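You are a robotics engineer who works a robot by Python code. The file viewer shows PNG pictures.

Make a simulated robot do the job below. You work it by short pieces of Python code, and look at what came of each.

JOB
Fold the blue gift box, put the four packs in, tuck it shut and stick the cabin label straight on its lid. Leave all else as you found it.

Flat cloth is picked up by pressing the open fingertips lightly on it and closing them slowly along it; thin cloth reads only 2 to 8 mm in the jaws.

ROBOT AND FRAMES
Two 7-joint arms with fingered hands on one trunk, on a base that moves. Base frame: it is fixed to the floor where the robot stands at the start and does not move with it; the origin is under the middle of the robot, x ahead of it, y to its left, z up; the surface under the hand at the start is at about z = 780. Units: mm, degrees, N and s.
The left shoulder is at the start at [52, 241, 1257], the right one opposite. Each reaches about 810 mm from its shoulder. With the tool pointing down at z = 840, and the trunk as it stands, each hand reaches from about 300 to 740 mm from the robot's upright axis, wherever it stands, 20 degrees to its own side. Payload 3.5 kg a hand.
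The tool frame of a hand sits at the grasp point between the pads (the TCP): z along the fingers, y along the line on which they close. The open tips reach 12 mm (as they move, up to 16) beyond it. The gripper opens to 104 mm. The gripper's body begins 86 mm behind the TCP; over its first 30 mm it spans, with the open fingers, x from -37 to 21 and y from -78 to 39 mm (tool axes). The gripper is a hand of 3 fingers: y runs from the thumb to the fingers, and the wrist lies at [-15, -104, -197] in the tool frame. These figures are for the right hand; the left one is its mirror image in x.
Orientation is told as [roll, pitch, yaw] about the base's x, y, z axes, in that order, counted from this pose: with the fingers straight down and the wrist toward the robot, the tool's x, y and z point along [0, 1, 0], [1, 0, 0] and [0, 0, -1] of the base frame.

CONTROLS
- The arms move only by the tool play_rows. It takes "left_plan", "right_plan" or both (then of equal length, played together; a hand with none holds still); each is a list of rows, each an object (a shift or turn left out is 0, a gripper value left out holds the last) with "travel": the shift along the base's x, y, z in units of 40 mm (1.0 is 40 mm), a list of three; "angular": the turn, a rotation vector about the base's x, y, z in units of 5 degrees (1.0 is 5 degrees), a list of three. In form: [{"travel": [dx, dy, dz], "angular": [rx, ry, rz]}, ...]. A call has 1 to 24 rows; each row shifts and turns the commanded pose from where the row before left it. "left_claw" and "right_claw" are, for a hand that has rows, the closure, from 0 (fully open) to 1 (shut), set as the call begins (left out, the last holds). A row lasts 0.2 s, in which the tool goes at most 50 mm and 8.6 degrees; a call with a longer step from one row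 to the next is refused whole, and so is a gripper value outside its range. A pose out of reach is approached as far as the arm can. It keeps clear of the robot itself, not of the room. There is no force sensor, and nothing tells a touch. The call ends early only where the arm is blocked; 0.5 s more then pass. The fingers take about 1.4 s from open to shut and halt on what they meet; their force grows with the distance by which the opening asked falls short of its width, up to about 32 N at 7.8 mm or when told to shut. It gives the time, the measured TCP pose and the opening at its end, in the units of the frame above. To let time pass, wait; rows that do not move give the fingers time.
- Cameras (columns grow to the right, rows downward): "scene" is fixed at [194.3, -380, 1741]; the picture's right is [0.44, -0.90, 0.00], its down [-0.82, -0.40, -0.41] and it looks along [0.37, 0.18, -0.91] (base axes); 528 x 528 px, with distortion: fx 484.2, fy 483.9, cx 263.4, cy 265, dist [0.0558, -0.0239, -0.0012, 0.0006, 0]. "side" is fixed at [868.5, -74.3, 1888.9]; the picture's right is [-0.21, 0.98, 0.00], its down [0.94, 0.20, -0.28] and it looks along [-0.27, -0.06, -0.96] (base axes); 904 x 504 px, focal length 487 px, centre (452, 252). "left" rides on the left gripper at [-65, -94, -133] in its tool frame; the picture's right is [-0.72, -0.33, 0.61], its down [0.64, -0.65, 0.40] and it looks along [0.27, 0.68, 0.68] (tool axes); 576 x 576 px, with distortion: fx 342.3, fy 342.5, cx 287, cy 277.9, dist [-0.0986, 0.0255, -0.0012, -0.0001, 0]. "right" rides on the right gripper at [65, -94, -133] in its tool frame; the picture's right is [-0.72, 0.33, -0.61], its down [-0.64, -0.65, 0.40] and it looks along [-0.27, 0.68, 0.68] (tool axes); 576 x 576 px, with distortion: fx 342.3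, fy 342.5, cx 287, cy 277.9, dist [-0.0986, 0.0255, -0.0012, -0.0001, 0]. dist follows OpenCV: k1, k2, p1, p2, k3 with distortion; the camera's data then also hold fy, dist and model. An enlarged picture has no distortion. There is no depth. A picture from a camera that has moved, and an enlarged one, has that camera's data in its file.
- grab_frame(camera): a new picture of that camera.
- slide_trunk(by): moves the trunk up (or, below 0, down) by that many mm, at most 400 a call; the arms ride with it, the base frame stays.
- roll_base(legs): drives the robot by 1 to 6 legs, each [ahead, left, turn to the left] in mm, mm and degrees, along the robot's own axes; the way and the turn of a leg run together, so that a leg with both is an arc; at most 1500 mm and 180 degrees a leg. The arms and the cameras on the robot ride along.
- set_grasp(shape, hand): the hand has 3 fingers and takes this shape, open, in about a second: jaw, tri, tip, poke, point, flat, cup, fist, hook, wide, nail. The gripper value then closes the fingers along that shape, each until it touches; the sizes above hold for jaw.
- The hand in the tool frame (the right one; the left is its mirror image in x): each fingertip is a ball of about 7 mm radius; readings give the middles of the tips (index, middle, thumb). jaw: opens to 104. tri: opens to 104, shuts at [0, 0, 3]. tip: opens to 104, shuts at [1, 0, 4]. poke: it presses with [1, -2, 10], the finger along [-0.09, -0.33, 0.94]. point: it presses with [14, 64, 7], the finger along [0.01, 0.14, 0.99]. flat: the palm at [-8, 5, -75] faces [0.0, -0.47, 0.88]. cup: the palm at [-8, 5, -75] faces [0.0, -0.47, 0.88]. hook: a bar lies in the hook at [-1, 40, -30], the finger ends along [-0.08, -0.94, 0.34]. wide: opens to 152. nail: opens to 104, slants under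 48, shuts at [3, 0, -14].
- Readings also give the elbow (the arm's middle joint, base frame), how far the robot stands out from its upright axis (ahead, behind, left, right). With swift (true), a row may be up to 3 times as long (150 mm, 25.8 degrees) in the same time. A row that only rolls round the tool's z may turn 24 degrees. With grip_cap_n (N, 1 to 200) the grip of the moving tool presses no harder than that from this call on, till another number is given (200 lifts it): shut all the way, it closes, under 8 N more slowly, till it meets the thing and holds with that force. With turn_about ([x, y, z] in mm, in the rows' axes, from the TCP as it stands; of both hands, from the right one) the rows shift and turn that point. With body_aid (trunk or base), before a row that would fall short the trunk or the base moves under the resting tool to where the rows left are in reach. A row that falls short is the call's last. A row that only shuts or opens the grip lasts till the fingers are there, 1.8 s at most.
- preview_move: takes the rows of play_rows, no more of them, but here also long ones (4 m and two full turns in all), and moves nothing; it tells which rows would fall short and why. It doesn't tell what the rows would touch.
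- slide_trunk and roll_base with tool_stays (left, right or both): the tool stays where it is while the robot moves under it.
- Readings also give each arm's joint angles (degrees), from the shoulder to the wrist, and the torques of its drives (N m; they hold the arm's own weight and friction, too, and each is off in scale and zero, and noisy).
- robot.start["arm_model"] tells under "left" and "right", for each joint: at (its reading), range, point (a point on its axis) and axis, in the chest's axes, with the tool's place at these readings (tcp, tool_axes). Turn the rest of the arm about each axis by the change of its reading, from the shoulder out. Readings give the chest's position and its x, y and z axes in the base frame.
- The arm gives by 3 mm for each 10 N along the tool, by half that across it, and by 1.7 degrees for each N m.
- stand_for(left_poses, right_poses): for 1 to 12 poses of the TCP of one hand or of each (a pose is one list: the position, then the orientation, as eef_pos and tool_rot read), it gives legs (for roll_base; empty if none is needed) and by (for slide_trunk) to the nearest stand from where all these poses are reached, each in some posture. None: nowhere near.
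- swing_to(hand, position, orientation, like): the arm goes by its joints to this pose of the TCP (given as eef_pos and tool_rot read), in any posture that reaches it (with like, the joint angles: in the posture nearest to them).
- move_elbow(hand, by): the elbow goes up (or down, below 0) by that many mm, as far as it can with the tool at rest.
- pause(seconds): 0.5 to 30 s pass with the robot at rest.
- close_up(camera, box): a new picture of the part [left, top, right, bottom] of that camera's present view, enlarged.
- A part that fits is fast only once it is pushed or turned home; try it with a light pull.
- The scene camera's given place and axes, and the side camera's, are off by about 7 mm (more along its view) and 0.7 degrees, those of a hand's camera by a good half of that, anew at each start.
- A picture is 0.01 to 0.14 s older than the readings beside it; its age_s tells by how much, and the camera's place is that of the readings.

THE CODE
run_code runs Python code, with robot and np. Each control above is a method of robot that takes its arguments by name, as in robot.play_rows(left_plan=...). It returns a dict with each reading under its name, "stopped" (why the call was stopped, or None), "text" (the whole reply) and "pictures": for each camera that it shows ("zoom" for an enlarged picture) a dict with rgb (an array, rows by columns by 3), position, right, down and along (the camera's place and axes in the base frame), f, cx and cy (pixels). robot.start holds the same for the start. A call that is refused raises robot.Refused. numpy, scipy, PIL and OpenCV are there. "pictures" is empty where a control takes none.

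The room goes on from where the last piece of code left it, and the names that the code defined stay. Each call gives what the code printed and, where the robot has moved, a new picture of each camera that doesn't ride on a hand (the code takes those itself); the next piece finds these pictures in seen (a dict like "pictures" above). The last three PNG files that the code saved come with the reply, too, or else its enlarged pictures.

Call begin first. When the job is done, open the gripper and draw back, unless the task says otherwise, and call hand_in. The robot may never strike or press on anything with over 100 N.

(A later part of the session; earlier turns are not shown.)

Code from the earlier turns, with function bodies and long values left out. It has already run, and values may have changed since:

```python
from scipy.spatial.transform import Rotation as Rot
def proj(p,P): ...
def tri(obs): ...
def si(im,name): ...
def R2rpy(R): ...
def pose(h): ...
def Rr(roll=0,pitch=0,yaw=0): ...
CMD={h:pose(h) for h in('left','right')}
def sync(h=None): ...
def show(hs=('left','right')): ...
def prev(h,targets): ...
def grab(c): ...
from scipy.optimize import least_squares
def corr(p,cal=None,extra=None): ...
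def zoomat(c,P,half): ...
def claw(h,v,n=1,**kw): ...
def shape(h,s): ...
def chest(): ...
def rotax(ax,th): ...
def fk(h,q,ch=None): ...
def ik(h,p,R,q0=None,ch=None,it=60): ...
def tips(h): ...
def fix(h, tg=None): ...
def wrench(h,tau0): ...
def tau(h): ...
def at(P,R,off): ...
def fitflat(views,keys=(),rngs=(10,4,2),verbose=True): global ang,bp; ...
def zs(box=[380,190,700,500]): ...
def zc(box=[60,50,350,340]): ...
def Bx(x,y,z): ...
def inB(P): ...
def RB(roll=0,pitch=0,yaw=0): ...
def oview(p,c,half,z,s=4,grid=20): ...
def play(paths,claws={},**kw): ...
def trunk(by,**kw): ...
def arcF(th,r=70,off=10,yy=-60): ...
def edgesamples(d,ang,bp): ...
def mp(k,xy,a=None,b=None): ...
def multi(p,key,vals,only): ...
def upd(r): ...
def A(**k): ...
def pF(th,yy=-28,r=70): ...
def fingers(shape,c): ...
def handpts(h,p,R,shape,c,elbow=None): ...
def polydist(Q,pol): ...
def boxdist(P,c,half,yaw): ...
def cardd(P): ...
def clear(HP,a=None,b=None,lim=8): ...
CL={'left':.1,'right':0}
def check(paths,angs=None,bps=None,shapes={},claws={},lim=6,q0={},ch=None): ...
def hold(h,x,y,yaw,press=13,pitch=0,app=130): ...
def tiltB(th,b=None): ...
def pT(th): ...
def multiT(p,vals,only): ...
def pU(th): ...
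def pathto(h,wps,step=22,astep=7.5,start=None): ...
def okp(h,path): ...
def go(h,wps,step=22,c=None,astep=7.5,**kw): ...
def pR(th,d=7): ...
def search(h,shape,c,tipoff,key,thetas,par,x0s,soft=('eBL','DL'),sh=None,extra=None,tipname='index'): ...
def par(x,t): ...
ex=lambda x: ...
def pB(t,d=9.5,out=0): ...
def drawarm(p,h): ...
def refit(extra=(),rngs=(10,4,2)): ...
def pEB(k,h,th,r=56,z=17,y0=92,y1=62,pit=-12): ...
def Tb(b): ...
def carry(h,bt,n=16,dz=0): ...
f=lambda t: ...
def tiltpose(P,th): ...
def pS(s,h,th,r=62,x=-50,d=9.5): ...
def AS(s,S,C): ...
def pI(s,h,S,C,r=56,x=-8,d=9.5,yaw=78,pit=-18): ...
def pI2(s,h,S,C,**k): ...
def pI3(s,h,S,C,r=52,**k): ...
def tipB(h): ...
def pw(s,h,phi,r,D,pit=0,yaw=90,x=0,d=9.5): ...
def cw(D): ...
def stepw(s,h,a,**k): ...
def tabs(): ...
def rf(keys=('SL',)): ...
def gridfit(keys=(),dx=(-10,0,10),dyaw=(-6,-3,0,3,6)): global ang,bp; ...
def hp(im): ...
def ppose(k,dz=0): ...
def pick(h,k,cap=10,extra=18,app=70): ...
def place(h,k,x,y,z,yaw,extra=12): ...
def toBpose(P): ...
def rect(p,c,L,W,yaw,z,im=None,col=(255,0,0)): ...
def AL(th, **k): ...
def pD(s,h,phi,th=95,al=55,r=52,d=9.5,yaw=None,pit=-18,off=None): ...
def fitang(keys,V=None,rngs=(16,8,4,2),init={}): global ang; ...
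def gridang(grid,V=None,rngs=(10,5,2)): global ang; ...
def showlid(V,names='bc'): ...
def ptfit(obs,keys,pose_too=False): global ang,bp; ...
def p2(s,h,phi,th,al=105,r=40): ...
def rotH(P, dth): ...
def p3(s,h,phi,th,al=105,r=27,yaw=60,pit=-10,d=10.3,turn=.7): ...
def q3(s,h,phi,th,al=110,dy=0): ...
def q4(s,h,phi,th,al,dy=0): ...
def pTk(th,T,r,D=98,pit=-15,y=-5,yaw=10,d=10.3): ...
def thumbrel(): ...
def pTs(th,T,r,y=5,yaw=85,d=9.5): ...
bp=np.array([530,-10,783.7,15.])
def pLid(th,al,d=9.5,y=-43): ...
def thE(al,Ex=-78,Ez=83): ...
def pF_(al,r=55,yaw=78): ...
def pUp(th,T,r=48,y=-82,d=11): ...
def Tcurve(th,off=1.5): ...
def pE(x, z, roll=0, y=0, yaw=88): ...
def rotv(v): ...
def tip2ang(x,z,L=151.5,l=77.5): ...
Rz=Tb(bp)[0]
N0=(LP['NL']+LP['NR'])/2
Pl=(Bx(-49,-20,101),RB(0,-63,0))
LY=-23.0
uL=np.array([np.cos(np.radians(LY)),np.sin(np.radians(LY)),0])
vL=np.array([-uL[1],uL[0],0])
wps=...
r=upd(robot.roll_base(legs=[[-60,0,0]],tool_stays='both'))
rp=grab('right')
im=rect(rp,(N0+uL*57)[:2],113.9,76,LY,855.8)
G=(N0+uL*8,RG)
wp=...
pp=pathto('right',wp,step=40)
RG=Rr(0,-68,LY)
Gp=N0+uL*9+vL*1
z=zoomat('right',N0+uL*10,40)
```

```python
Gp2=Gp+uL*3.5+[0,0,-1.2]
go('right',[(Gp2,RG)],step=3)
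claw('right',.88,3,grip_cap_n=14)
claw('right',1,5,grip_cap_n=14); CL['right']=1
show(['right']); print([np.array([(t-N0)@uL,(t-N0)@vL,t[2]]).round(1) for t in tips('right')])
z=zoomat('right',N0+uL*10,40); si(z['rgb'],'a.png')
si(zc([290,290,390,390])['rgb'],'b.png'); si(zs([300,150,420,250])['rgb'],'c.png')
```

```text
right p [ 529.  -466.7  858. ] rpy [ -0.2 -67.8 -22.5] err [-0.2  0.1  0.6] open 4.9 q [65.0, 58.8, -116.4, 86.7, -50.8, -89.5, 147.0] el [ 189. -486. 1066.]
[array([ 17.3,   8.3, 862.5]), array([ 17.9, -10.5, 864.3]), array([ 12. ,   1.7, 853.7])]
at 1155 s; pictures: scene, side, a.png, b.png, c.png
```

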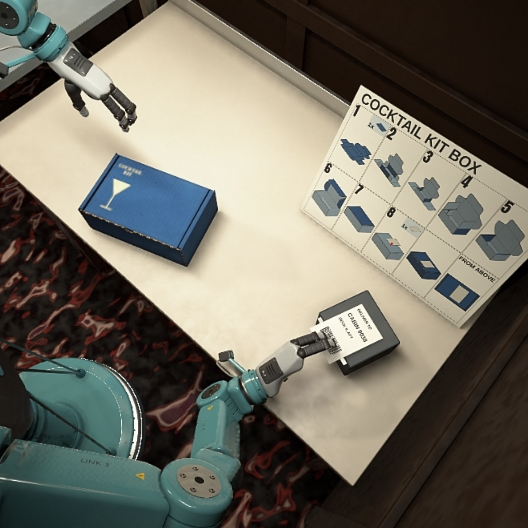

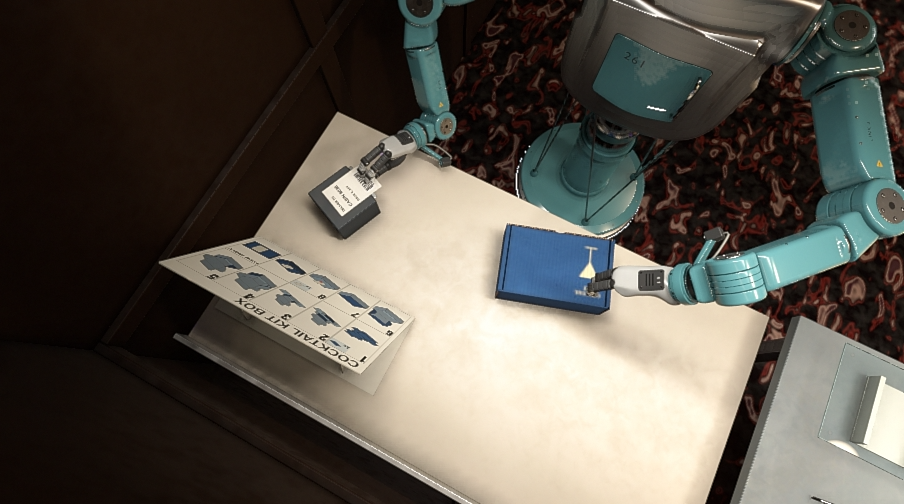

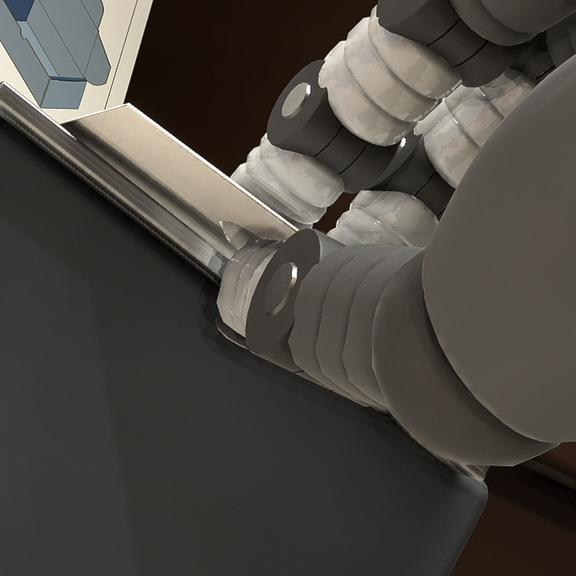

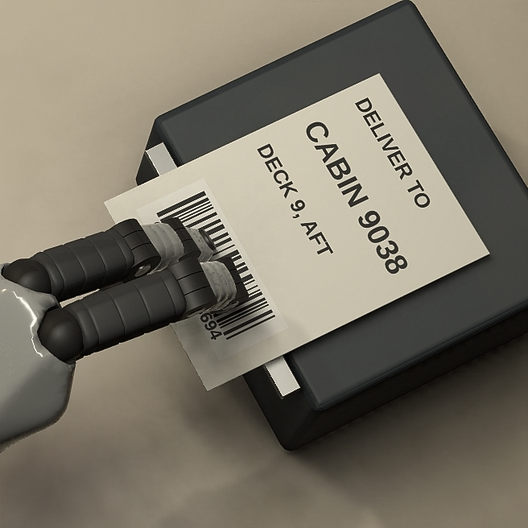

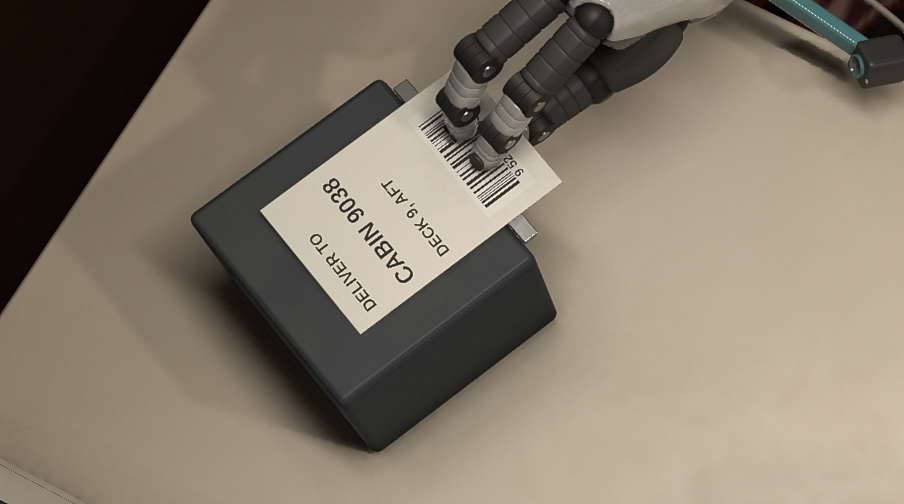

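```python
go('right',[(Gp2-uL*2+[0,0,12],RG)],step=3)
show(['right']); print([np.array([(t-N0)@uL,(t-N0)@vL,t[2]]).round(1) for t in tips('right')])
z=zoomat('right',N0+uL*40+[0,0,8],75); si(z['rgb'],'a.png')
c2=zc([290,290,390,390]); s2=zs([300,150,420,250]); si(c2['rgb'],'b.png'); si(s2['rgb'],'c.png')
```

```text
right p [ 526.2 -466.8  869.4] rpy [ -0.3 -67.9 -22.6] err [-1.1 -0.8  0. ] open 4.9 q [66.2, 60.8, -116.0, 89.9, -51.2, -89.2, 145.2] el [ 188. -490. 1075.]
[array([ 14.8,   7.1, 873.9]), array([ 15.3, -11.8, 875.7]), array([9.500e+00, 5.000e-01, 8.651e+02])]
at 1156 s; pictures: scene, side, a.png, b.png, c.png
```

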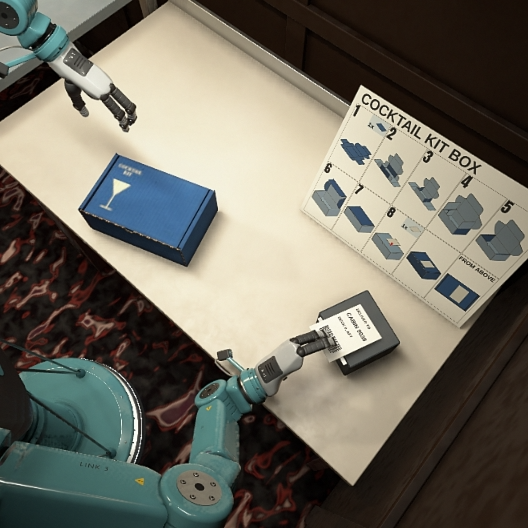

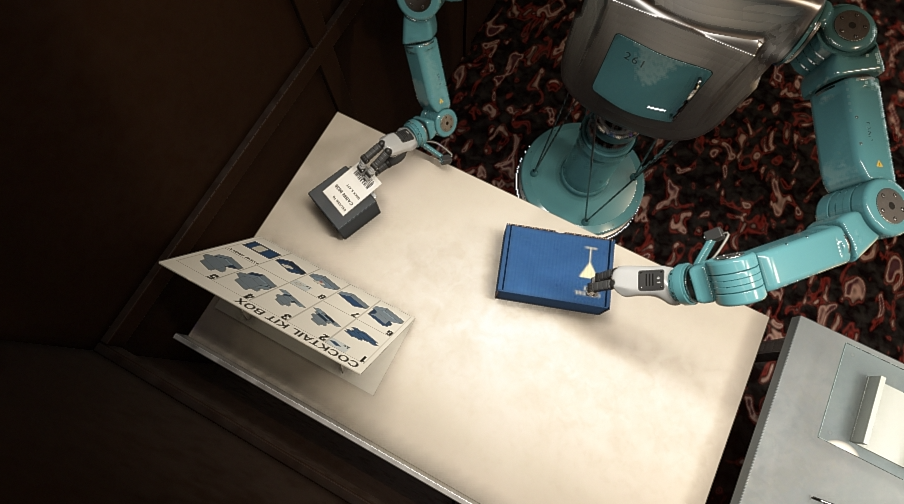

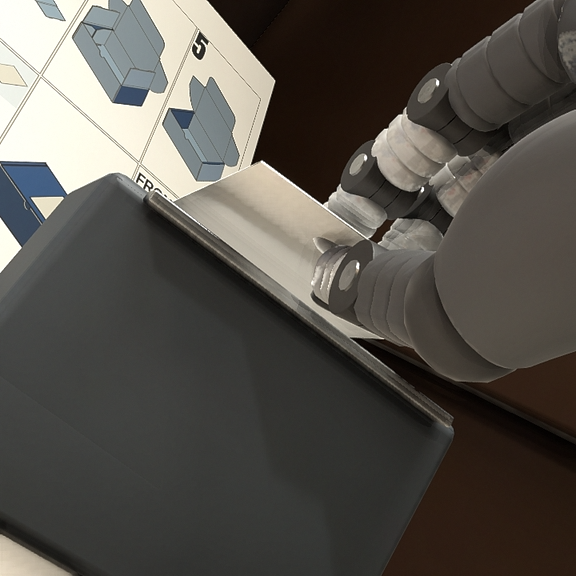

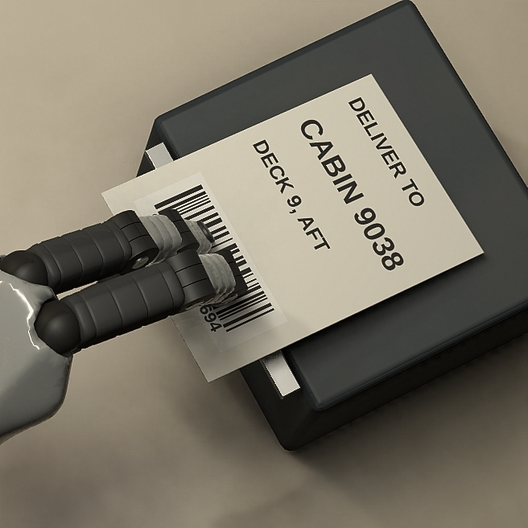

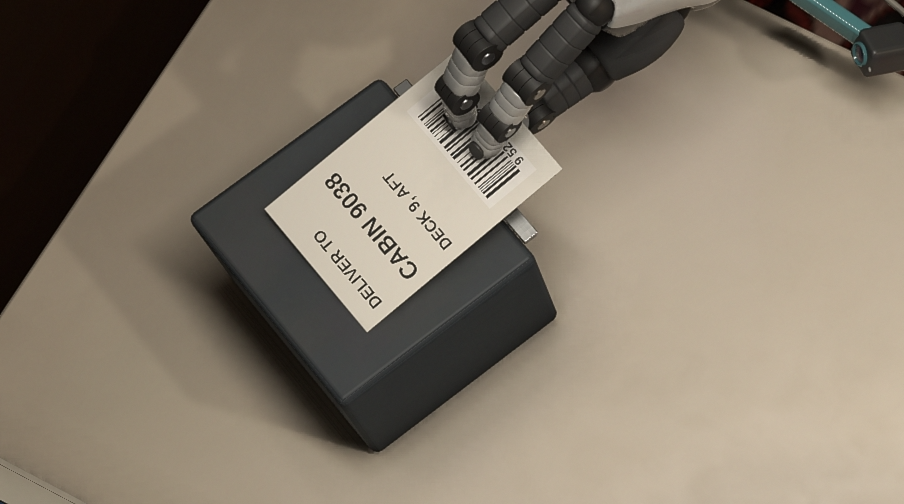

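```python
go('right',[(Gp2-uL*2+[0,0,50],RG)],step=4)
show(['right']); print([np.array([(t-N0)@uL,(t-N0)@vL,t[2]]).round(1) for t in tips('right')])
z=zoomat('right',N0+uL*50+[0,0,30],80); si(z['rgb'],'a.png')
c2=zc([290,280,400,390]); s2=zs([290,140,420,250]); si(c2['rgb'],'b.png'); si(s2['rgb'],'c.png')
```

```text
right p [ 526.7 -466.3  908. ] rpy [ -0.2 -67.8 -22.5] err [-0.6 -0.3  0.6] open 4.5 q [72.0, 66.0, -117.0, 98.2, -50.7, -87.3, 140.7] el [ 173. -507. 1099.]
[array([ 15.5,   5.6, 913. ]), array([ 15.6, -11.1, 914.3]), array([9.20e+00, 1.00e-01, 9.04e+02])]
at 1159 s; pictures: scene, side, a.png, b.png, c.png
```

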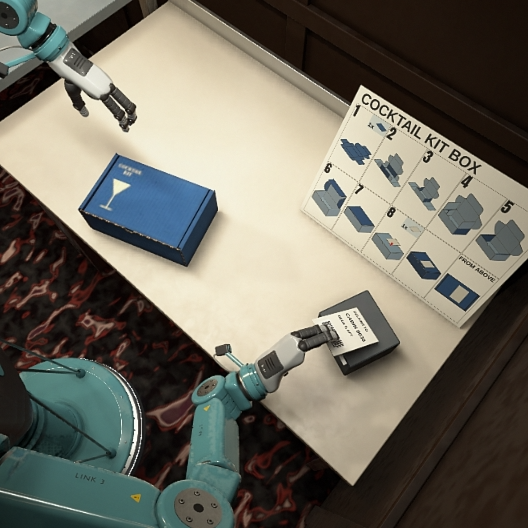

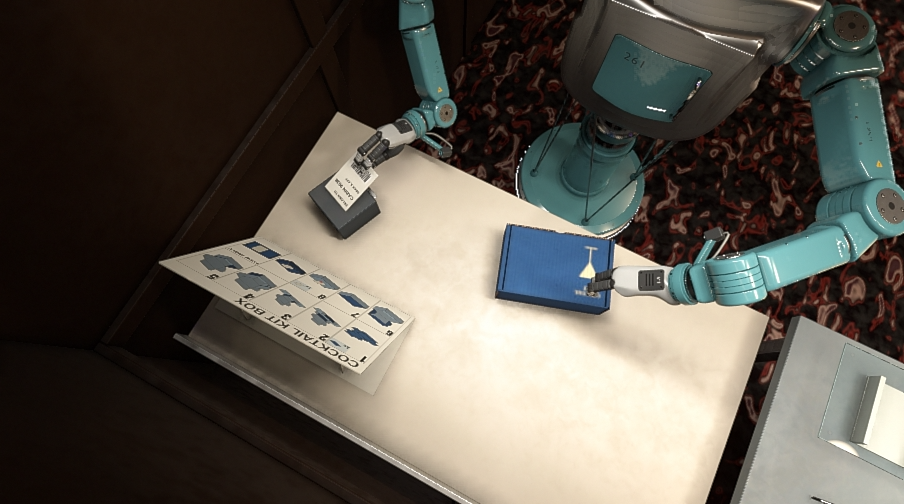

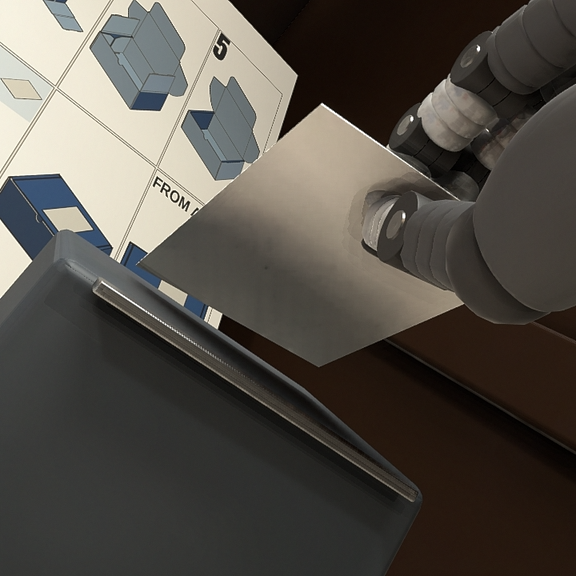

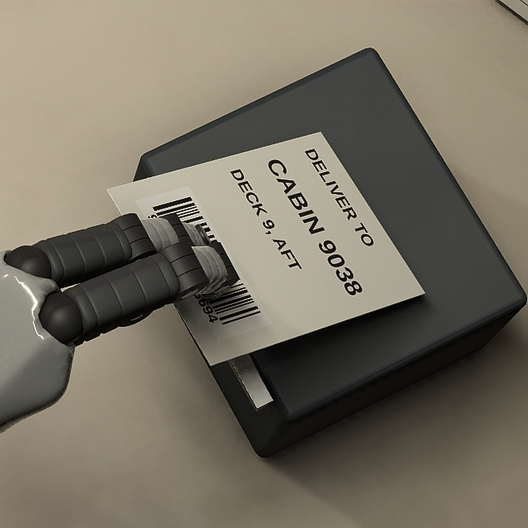

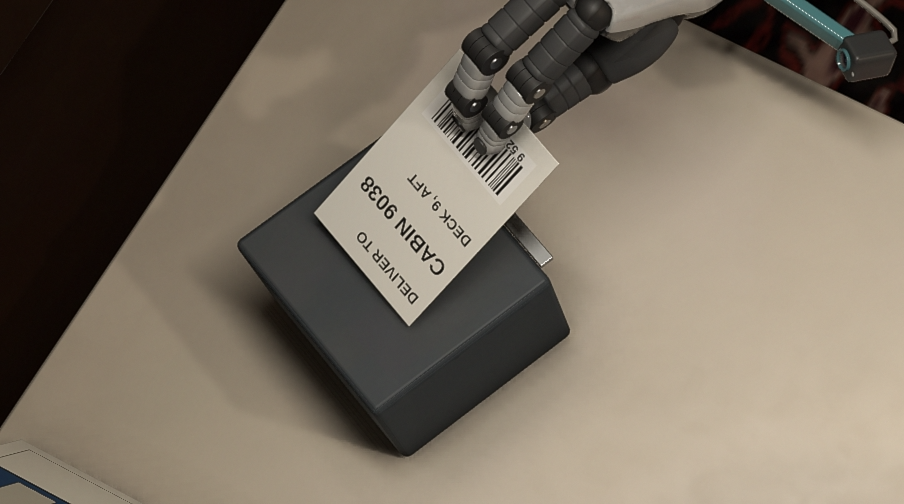

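```python
LC={'NR':(0,-38,0),'NL':(0,38,0),'FL':(113.8,38,0),'FR':(113.8,-38,0)}
def labfit(obs,x0):
    def res(x):
        R=Rot.from_rotvec(x[3:],degrees=True).as_matrix()
        return np.concatenate([(proj(corr(p),x[:3]+R@np.array(LC[k]))[0]-uv)*((np.array(x0[:3])-p['position'])@p['along'])/p['f'] for p,k,uv in obs])
    s=least_squares(res,x0); R=Rot.from_rotvec(s.x[3:],degrees=True).as_matrix()
    print('near mid',s.x[:3].round(1),'ypr',Rot.from_matrix(R).as_euler('ZYX',degrees=True).round(1),'res mm',s.fun.round(1))
    return s.x[:3],R
obs=[(z,'NL',(322,103)),(z,'FL',(139,263)),(z,'FR',(319,366)),(c2,'NL',(108,189)),(c2,'FL',(320,131)),(c2,'FR',(425,295)),(c2,'NR',(210,366)),(s2,'NL',(559,163)),(s2,'FL',(409,326)),(s2,'FR',(314,213))]
Lo,LR=labfit(obs,np.r_[N0+[0,0,55],Rot.from_euler('ZYX',[-23,25,0],degrees=True).as_rotvec(degrees=True)])
p,R=pose('right'); Lt=(R.T@(Lo-p),R.T@LR); print(Lt[0].round(1),Lt[1].round(3))
print({k:(Lo+LR@np.array(v)).round(1) for k,v in LC.items()})
```

```text
near mid [ 517.7 -463.3  918.2] ypr [-24.5  28.1  -4.8] res mm [-1.8 -0.6 -2.3 -0.6 -2.  -0.3 -0.4  0.1 -0.   0.2 -0.4 -0.3  0.2  0.4
 -1.  -1.3 -0.9 -1.4 -0.6 -1.5]
[ -0.8   5.9 -12.6] [[-0.027  0.997  0.068]
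 [-0.104 -0.071  0.992]
 [ 0.994  0.02   0.105]]
{'NR': array([ 503.4, -498.4,  921. ]), 'NL': array([ 532.1, -428.2,  915.4]), 'FL': array([ 623.4, -469.9,  861.7]), 'FR': array([ 594.7, -540. ,  867.3])}
at 1159 s; pictures: none, as the robot has not moved
```

```python
bs=zs([480,205,630,330]); bc=zc([65,135,230,285])
si(oview(bs,Bx(0,0,84),145,Bx(0,0,85)[2],s=3.5),'a.png'); si(oview(bc,Bx(0,0,84),145,Bx(0,0,85)[2],s=3.5),'b.png')
def lab2tool(o,Rl): R=Rl@Lt[1].T; return (o-R@Lt[0],R)
def labpose(pit,gap,fx=57,y=-20,yaw=0,zl=83.5):
    Rl=Rot.from_euler('ZYX',[bp[3]+yaw,pit,0],degrees=True).as_matrix(); far=Bx(fx,y,zl+gap); return far-Rl@[113.8,0,0],Rl
H1=lab2tool(*labpose(21,30)); print(H1[0].round(1),R2rpy(H1[1]).round(1))
cur=CMD['right']
wp=[(cur[0]+[0,0,45],cur[1]),(np.array([500,-270,965.]),Rr(0,-70,-5)),(H1[0]+[0,0,15],H1[1]),H1]
print(okp('right',pathto('right',wp,step=20)))
print(prev('right',[wp[0],wp[1],wp[2],lab2tool(*labpose(21,0))]))
```

```text
[490.2 -24.2 929.2] [ 15.9 -74.4   2.3]
True
every row is in reach
right fingertips at the last pose, as now bent (base frame): [[530.0, 72.0, 905.0], [531.0, 56.0, 906.0], [526.0, 68.0, 895.0]]
at 1159 s; pictures: scene, side, a.png, b.png
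```

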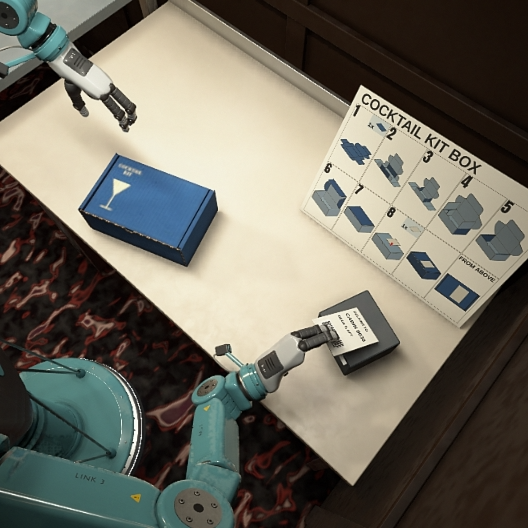

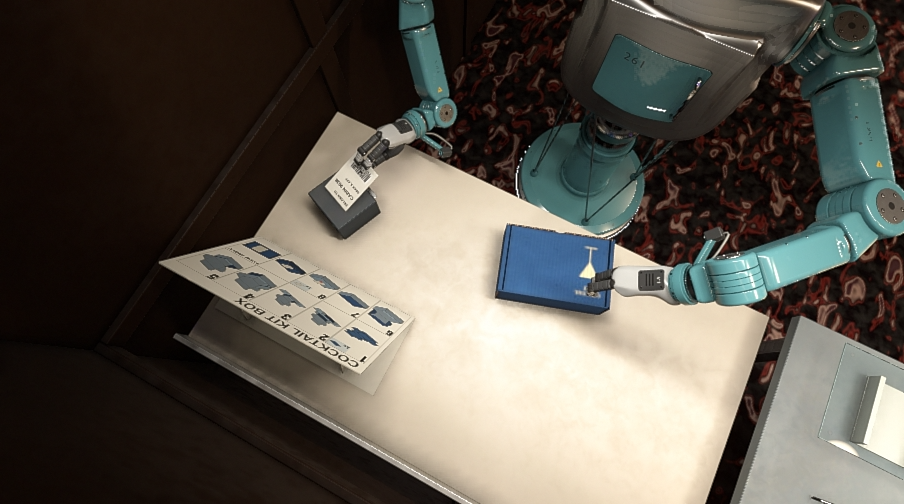

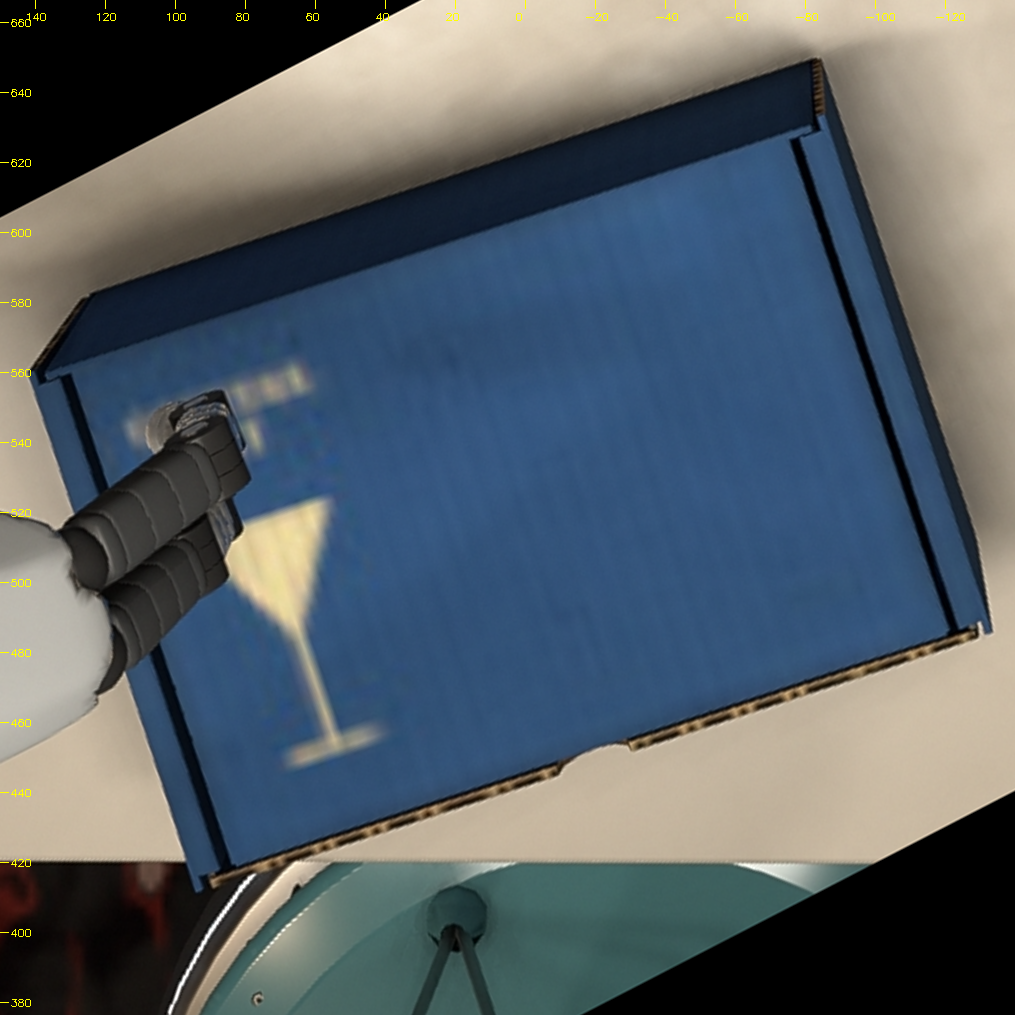

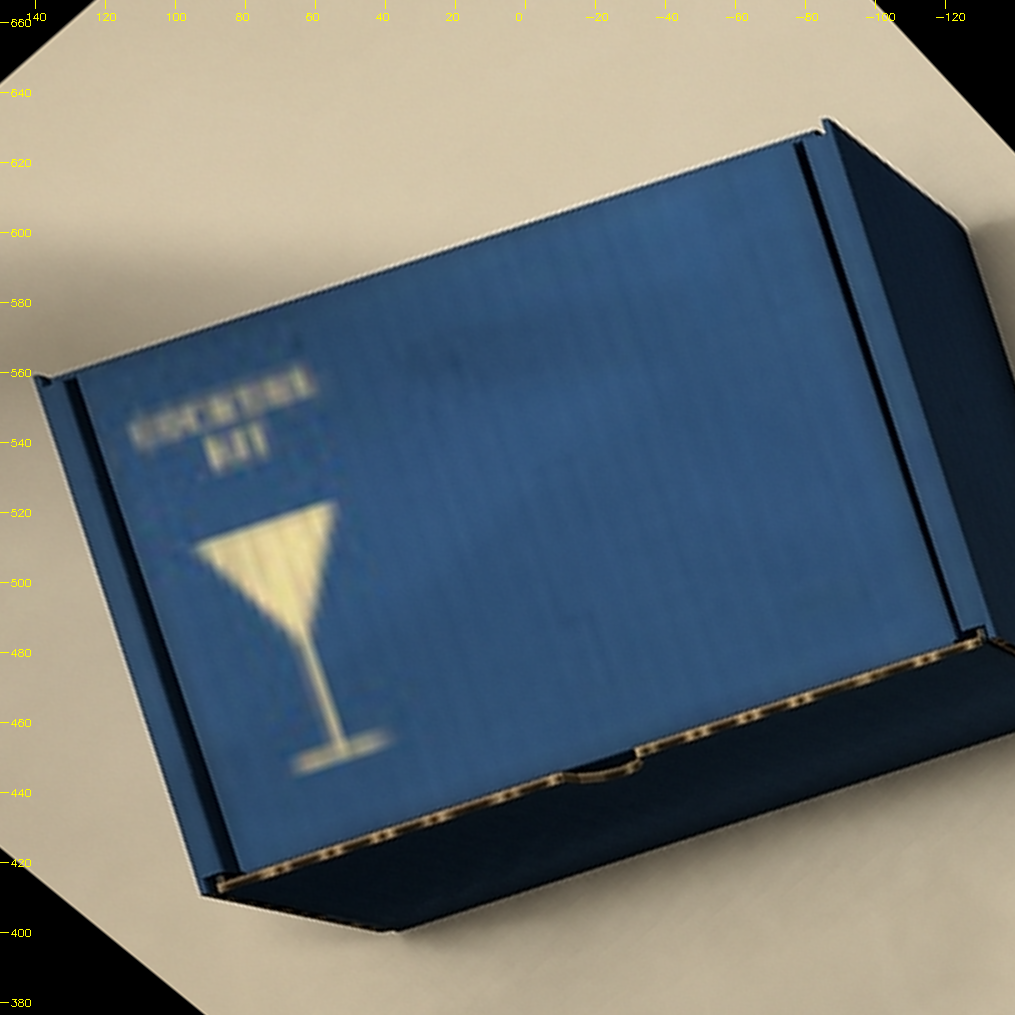

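```python
bp=np.array([521.0,3.6,783.7,18.1]); Rz=Tb(bp)[0]; ang=AL(-1,T=90)
H1=lab2tool(*labpose(21,30,fx=57.5))
wp=[(cur[0]+[0,0,45],cur[1]),(np.array([500,-270,965.]),Rr(0,-70,-5)),(H1[0]+[0,0,15],H1[1]),H1]
go('left',[(CMD['left'][0]+[0,70,0],None)],step=30)
go('right',wp[:2],step=14,astep=3); show(['right'])
go('right',wp[2:],step=14,astep=3); show(['right'])
def labviews():
    p,R=pose('right'); o=p+R@Lt[0]; Rl=R@Lt[1]; c=o+Rl@[57,0,0]
    Z=[zoomat('side',c,85),zoomat('scene',c,85),zoomat('right',c,75)]
    for v,n in zip(Z,'abc'):
        si(v['rgb'],n+'.png'); print(n,{k:proj(corr(v),o+Rl@np.array(x))[0].round(0).tolist() for k,x in LC.items()})
    return Z,np.r_[o,Rot.from_matrix(Rl).as_rotvec(degrees=True)]
Z,x0=labviews()
```

```text
right p [ 500.3 -269.9  964.6] rpy [  0.3 -69.8  -5.1] err [ 0.3  0.1 -0.4] open 4.4 q [75.0, 58.7, -117.5, 121.3, -58.5, -92.2, 121.6] el [ 210. -487. 1091.]
right p [490.3 -25.8 928. ] rpy [ 15.9 -74.1   3. ] err [-0.3  0.1 -1.2] open 4.3 q [67.8, 25.3, -116.1, 103.4, -65.2, -90.0, 123.7] el [ 286. -347. 1019.]
a {'NR': [368.0, 73.0], 'NL': [594.0, 106.0], 'FL': [537.0, 439.0], 'FR': [313.0, 405.0]}
b {'NR': [279.0, 407.0], 'NL': [63.0, 324.0], 'FL': [255.0, 141.0], 'FR': [457.0, 216.0]}
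c {'NR': [546.0, 279.0], 'NL': [299.0, 100.0], 'FL': [97.0, 277.0], 'FR': [294.0, 391.0]}
at 1168 s; pictures: scene, side, a.png, b.png, c.png
```

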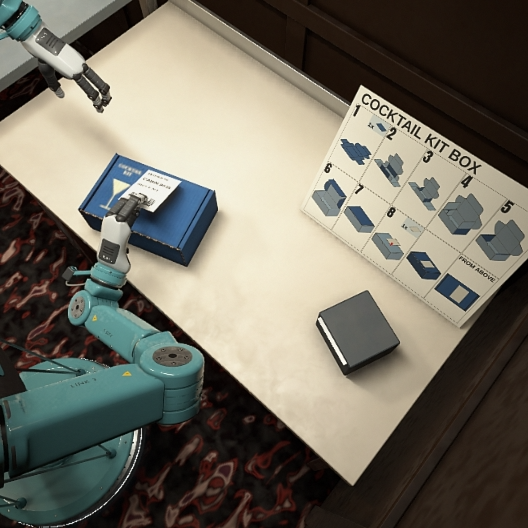

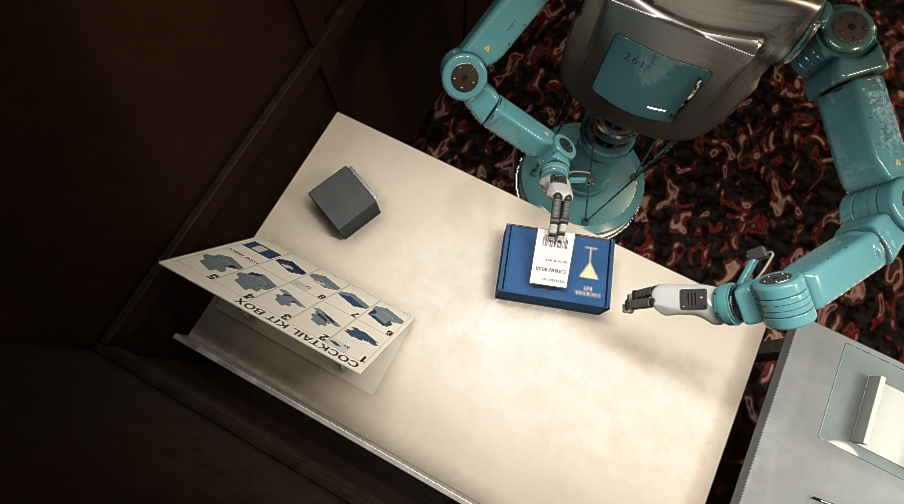

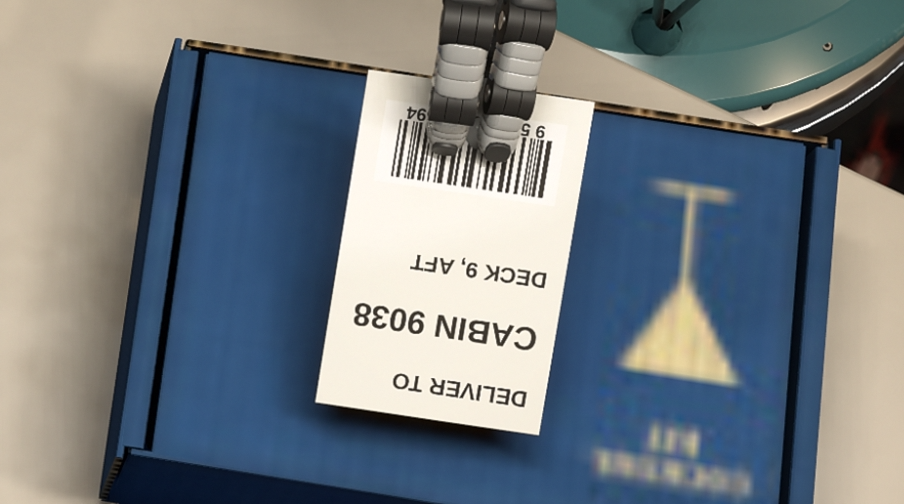

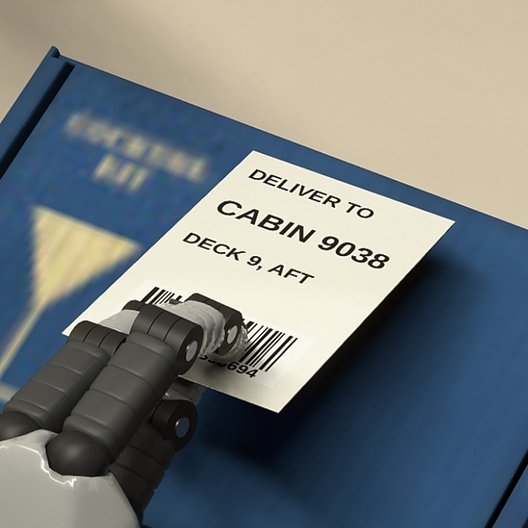

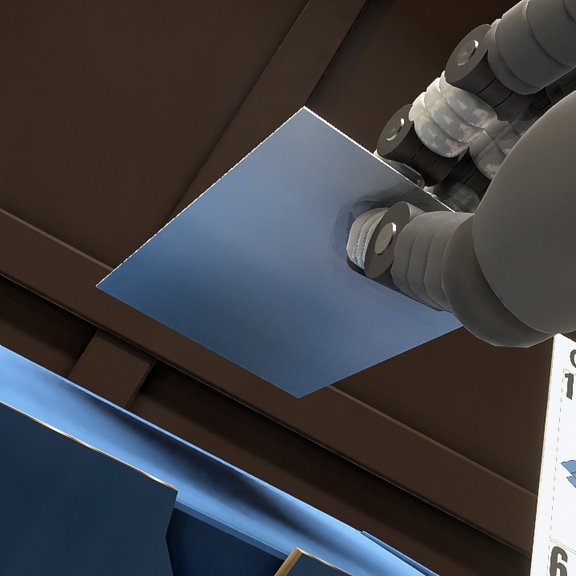

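```python
obs=[(Z[0],'NR',(368,69)),(Z[0],'NL',(594,101)),(Z[0],'FL',(539,435)),(Z[0],'FR',(315,402)),(Z[1],'NR',(278,413)),(Z[1],'NL',(62,334)),(Z[1],'FL',(252,150)),(Z[1],'FR',(455,221)),(Z[2],'NL',(305,106)),(Z[2],'FL',(96,286)),(Z[2],'FR',(298,398))]
Lo,LR=labfit(obs,x0)
Lo2,LR2=labfit(obs[:8],x0)
p,R=pose('right'); Lt=(R.T@(Lo-p),R.T@LR)
print({k:inB(Lo+LR@np.array(v)).round(1) for k,v in LC.items()})
for a,b in(((147,449),(0,0)),):pass
# lid corner heights from both cameras
print(inB(tri([(corr(Z[0]),(792,503)),(corr(Z[1]),(75,64))])[0]).round(1))
err=pose('right')[0]-CMD['right'][0]; dR=CMD['right'][1]@pose('right')[1].T
def cmdfor(P): return (P[0],dR@P[1])
go('right',[cmdfor(lab2tool(*labpose(19,8,fx=57.5,zl=84)))],step=5,astep=2); show(['right'])
Z,x0=labviews()
```

```text
near mid [479.  -31.5 935.7] ypr [18.7 21.6 -0.6] res mm [-0.4 -0.1 -0.5  0.  -0.7 -0.6 -0.4 -0.5  0.1 -0.1 -0.  -0.3  0.1  0.1
 -0.2  0.2 -0.8 -0.1 -0.6 -0.8 -0.9 -0.7]
near mid [478.9 -31.1 935.1] ypr [18.7 21.3 -0.7] res mm [-0.1  0.2 -0.3  0.3 -0.4 -0.3 -0.  -0.2 -0.1  0.  -0.2 -0.1 -0.1 -0.1
 -0.4 -0.1]
{'NR': array([-50.3, -58.3, 152.4]), 'NL': array([-51.3,  17.7, 151.7]), 'FL': array([ 54.5,  18.8, 109.8]), 'FR': array([ 55.5, -57.2, 110.5])}
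[ 65.1 102.7 101.6]
right p [491.7 -25.8 904.6] rpy [ 20.9 -76.4  -2.8] err [ 0.5 -0.5 -1. ] open 4.3 q [64.0, 22.6, -116.1, 95.8, -69.0, -91.9, 127.7] el [ 276. -330. 1003.]
a {'NR': [370.0, 70.0], 'NL': [596.0, 105.0], 'FL': [539.0, 440.0], 'FR': [314.0, 403.0]}
b {'NR': [278.0, 414.0], 'NL': [63.0, 330.0], 'FL': [255.0, 134.0], 'FR': [457.0, 210.0]}
c {'NR': [546.0, 277.0], 'NL': [301.0, 102.0], 'FL': [95.0, 276.0], 'FR': [292.0, 387.0]}
at 1170 s; pictures: scene, side, a.png, b.png, c.png
```

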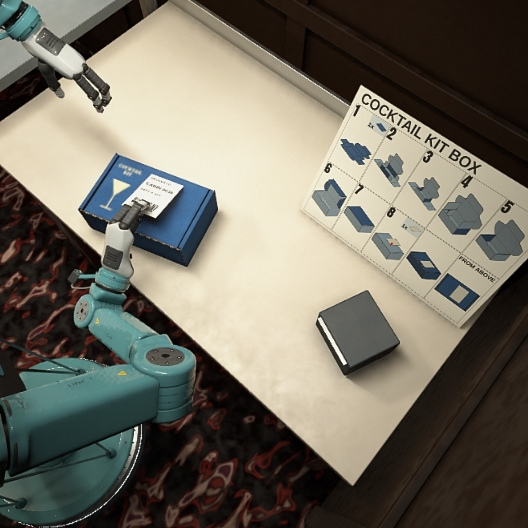

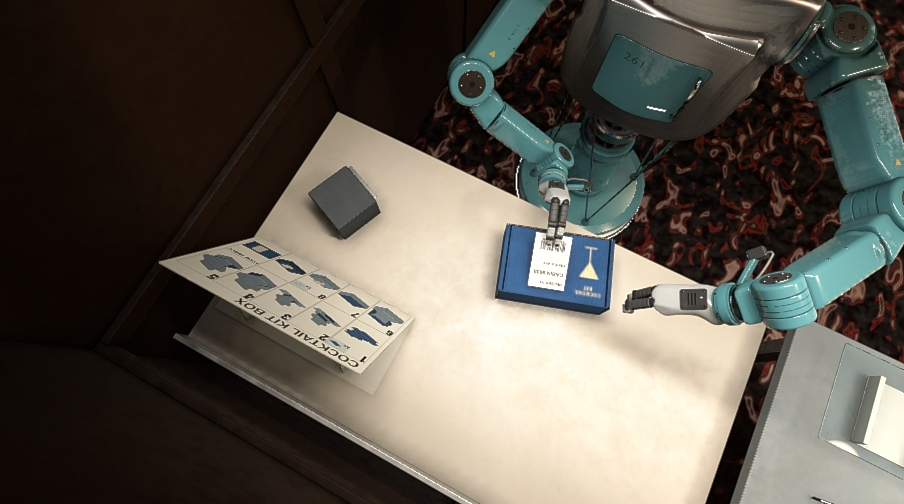

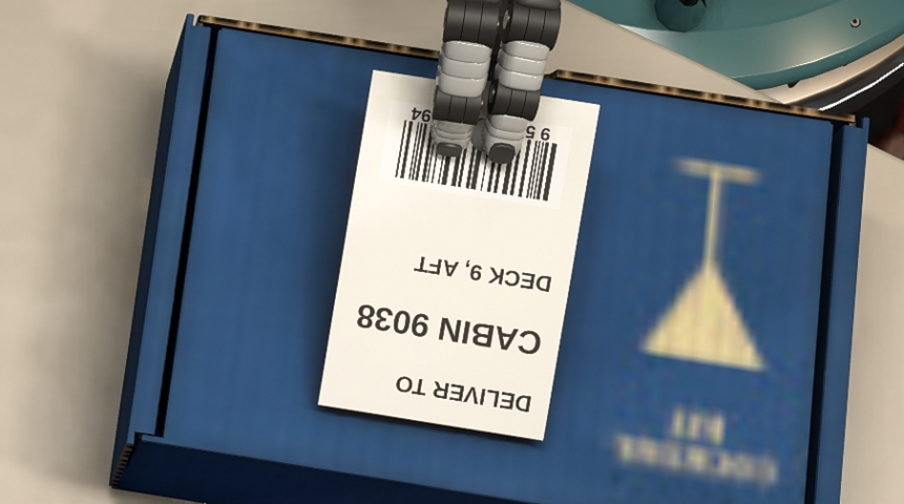

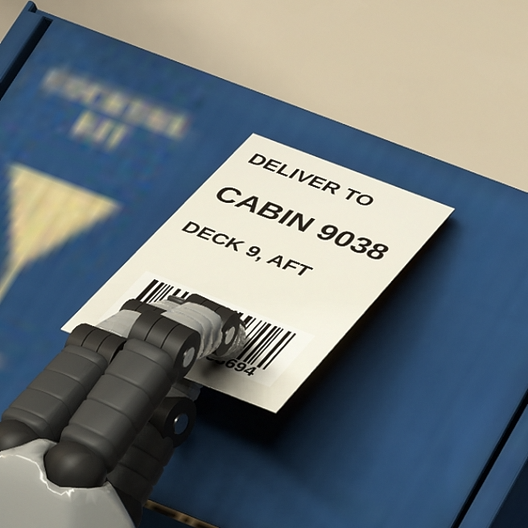

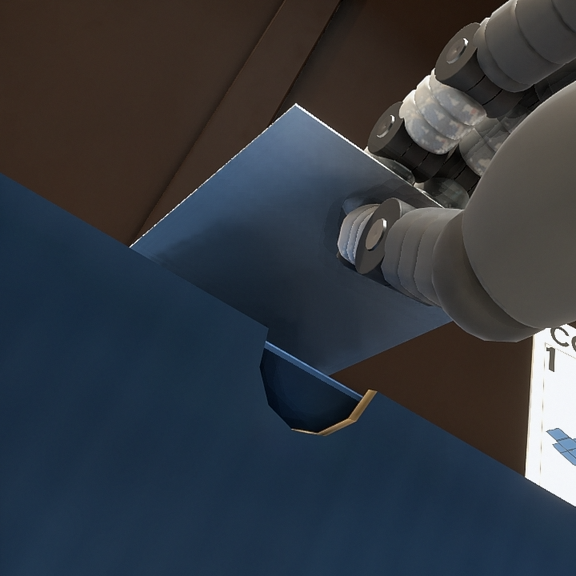

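```python
obs=[(Z[0],'NR',(373,70)),(Z[0],'NL',(600,105)),(Z[0],'FL',(542,440)),(Z[0],'FR',(318,405)),(Z[1],'NR',(276,414)),(Z[1],'NL',(61,330)),(Z[1],'FL',(253,134)),(Z[1],'FR',(454,209))]
Lo,LR=labfit(obs,x0); print({k:inB(Lo+LR@np.array(v)).round(1) for k,v in LC.items()})
p,R=pose('right'); Lt=(R.T@(Lo-p),R.T@LR); PP=Lt[0]+Lt[1]@[13,0,0]; print(PP.round(1))
claw('left',.55,4); CL['left']=.55
pl,Rl_=pose('left'); lt=[Rl_.T@(t-pl) for t in tips('left')]; print(np.round(lt,1))
LM=(lt[0]+lt[2])/2
RLf=RB(0,0,-84)
def pLf(x,y,z): return at(Bx(x,y,z),RLf,LM)
print([inB(pLf(48,-20,92)[0]+RLf@t).round(1) for t in lt])
print(prev('left',[pLf(60,20,190),pLf(50,-20,130),pLf(48,-20,88)]).split('\n')[0])
check({'left':pathto('left',[pLf(60,20,190),pLf(50,-20,130),pLf(48,-20,92)])},[ang],claws={'left':.55,'right':1},lim=40)
go('left',[pLf(70,20,190),pLf(60,-20,135)],step=25)
dR=CMD['right'][1]@pose('right')[1].T
go('right',[cmdfor(lab2tool(*labpose(19,0,fx=57.5,zl=83.5)))],step=2,astep=2); show()
Z,x0=labviews(); si(zoomat('left',Bx(40,-20,88),70)['rgb'],'a.png')
```

```text
near mid [479.7 -30.5 911.3] ypr [18.  19.  -0.2] res mm [-0.   0.2 -0.4  0.2  0.   0.  -0.1 -0.3 -0.2 -0.1 -0.   0.  -0.2 -0.1
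 -0.1  0. ]
{'NR': array([-49.9, -57.6, 127.7]), 'NL': array([-49.8,  18.4, 127.4]), 'FL': array([57.8, 18.1, 90.3]), 'FR': array([ 57.7, -57.9,  90.6])}
[-0.6  2.3 -1.1]
[[ -6.6  30.5   4.1]
 [ 11.5  30.6   3.9]
 [  0.6 -31.6   2.9]]
[array([ 47.7, -51.3,  91.4]), array([ 65.7, -49.5,  91.6]), array([48.3, 11.3, 92.6])]
every row is in reach
Lmiddletip-lid -0@12; Lindextip-lid 0@12; Lthumbtip-lid 1@12; Lmiddletip-B 9@12; Lmiddle3-lid 12@12; Lmiddle2-lid 12@12; Rthumb2-F 15@0; Lthumb3-lid 15@12; Rthumb2-lid 16@0; Lmiddle3-B 17@12; Lmiddle2-B 17@12; Rthumb1-F 17@0; Rthumb3-lid 18@0; Rthumb2-T 18@0; Lindex3-lid 19@12; Lindex2-lid 19@12; Rthumbtip-lid 21@0; Rthumb1-lid 22@0; Rthumb1-T 22@0; Rthumb3-T 23@0; Lthumb2-lid 23@12; Rthumb3-F 23@0; Lthumbtip-B 24@12; Lindextip-B 25@12; Lthumb3-B 32@12; Rthumbtip-T 34@0; Lindex3-B 34@12; Lindex2-B 34@12; Rthumbtip-F 36@0; Lthumb2-B 37@12; Rmiddletip-lid 37@0; Lmiddle1-lid 38@12; Rindextip-lid 38@0
q end {'left': [78.0, 13.0, -72.0, 62.0, 81.0, -57.0, -24.0]}
left p [585.6   3.3 922.7] rpy [ -0.   -0.3 -65.9] err [-1.6 -0.7  0.5] open 46.6 q [85.3, 13.8, -76.5, 61.3, 88.2, -57.9, -24.3] el [ 341.  287. 1114.]
right p [491.  -27.2 896.4] rpy [ 22.4 -76.7  -4.1] err [-0.7 -0.9 -1.2] open 4.3 q [63.5, 21.8, -117.2, 93.4, -69.3, -92.8, 129.8] el [ 280. -327. 1001.]
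a {'NR': [371.0, 69.0], 'NL': [598.0, 104.0], 'FL': [543.0, 440.0], 'FR': [317.0, 405.0]}
b {'NR': [279.0, 417.0], 'NL': [63.0, 333.0], 'FL': [254.0, 132.0], 'FR': [457.0, 208.0]}
c {'NR': [546.0, 277.0], 'NL': [300.0, 101.0], 'FL': [96.0, 276.0], 'FR': [294.0, 387.0]}
at 1175 s; pictures: scene, side, b.png, c.png, a.png
```

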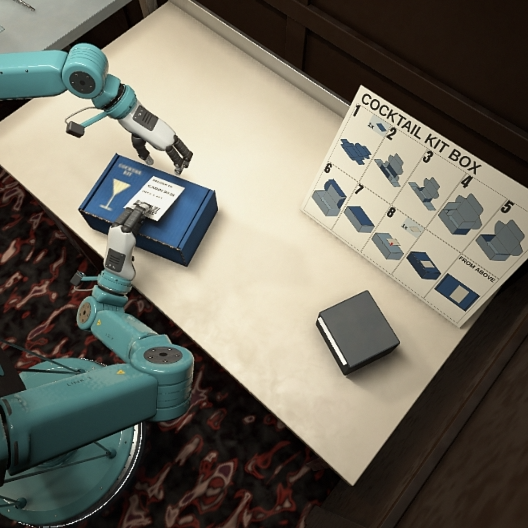

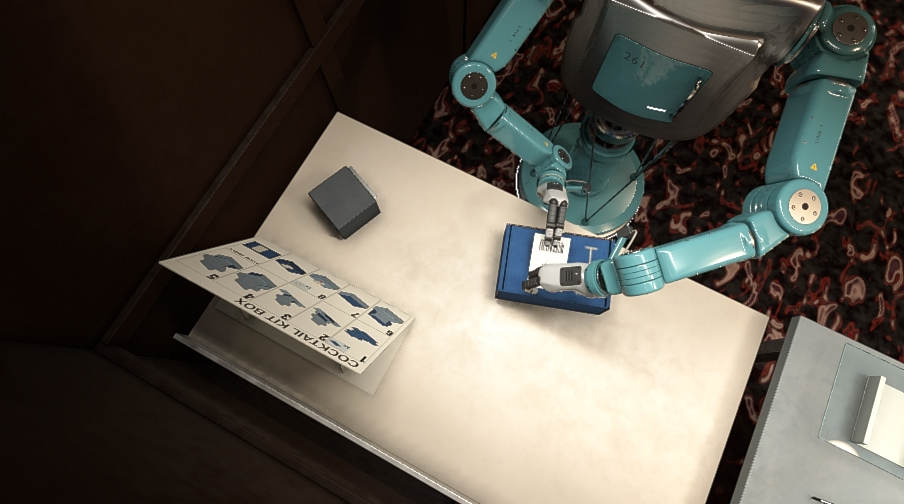

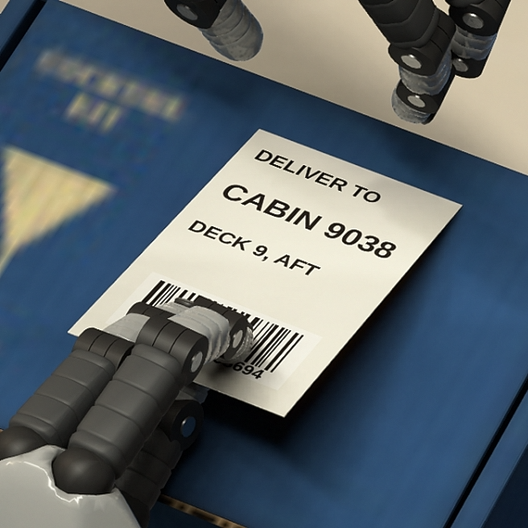

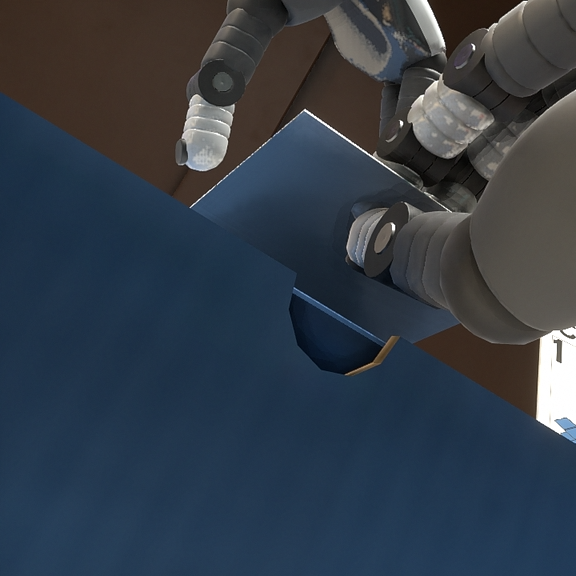

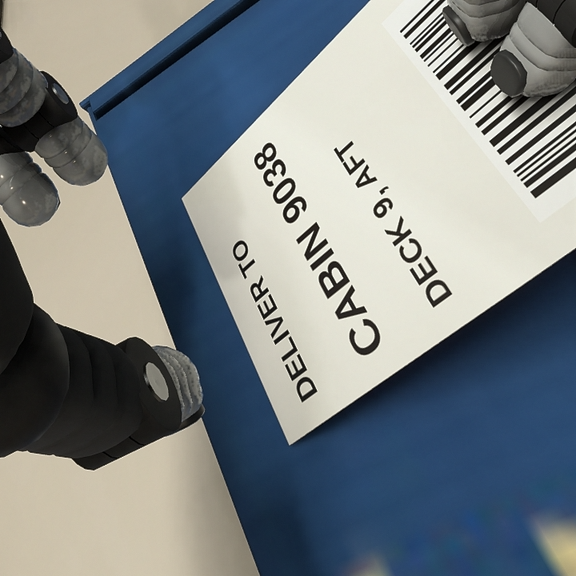

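```python
p0_,R0_=CMD['right']; pin0=inB(p0_+R0_@PP); print(pin0.round(1))
def parc(a,dp):
    R=Rz@rotv([0,dp,0])@Rz.T@R0_
    d=np.array([-100.8*(np.cos(np.radians(a))-np.cos(np.radians(19))),0,100.8*(np.sin(np.radians(a))-np.sin(np.radians(19)))])
    return at(Bx(*(pin0+d)),R,PP)
arc=[parc(17.5,3),parc(16,6),parc(14.8,9)]
check({'right':arc},[ang],claws={'left':.55,'right':1},lim=12)
go('right',arc,step=2,astep=2); show(['right']); print(tipB('right'))
go('left',[pLf(48,-20,104)],step=10); print(tipB('left'))
Z,x0=labviews(); zl=zoomat('left',Bx(30,-20,90),70); si(zl['rgb'],'a.png')
```

```text
[-37.8 -20.  116.3]
Rthumb2-F 7@1; Rthumb3-lid 7@2; Rthumb2-lid 7@2; Rthumbtip-lid 7@2; Rthumb2-T 9@2; Rthumb3-T 10@2; Rthumb3-F 11@2; Rthumb1-F 11@0
q end {'right': [41.0, 29.0, -85.0, 101.0, -77.0, -66.0, 116.0]}
right p [488.2 -27.7 888.7] rpy [ 13.1 -68.2   4.9] err [-1.  -0.7 -1.8] open 3.9 q [65.1, 24.8, -115.9, 101.2, -61.7, -88.1, 124.4] el [ 277. -346. 1007.]
[[-36.4, -14.8, 109.2], [-37.1, -31.8, 109.8], [-40.7, -17.7, 99.4]]
[[46.7, -50.2, 103.3], [64.7, -48.4, 103.5], [47.4, 12.3, 104.1]]
a {'NR': [372.0, 75.0], 'NL': [598.0, 109.0], 'FL': [535.0, 433.0], 'FR': [314.0, 399.0]}
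b {'NR': [280.0, 394.0], 'NL': [65.0, 310.0], 'FL': [255.0, 152.0], 'FR': [455.0, 227.0]}
c {'NR': [545.0, 277.0], 'NL': [300.0, 104.0], 'FL': [95.0, 276.0], 'FR': [293.0, 385.0]}
at 1178 s; pictures: scene, side, b.png, c.png, a.png
```

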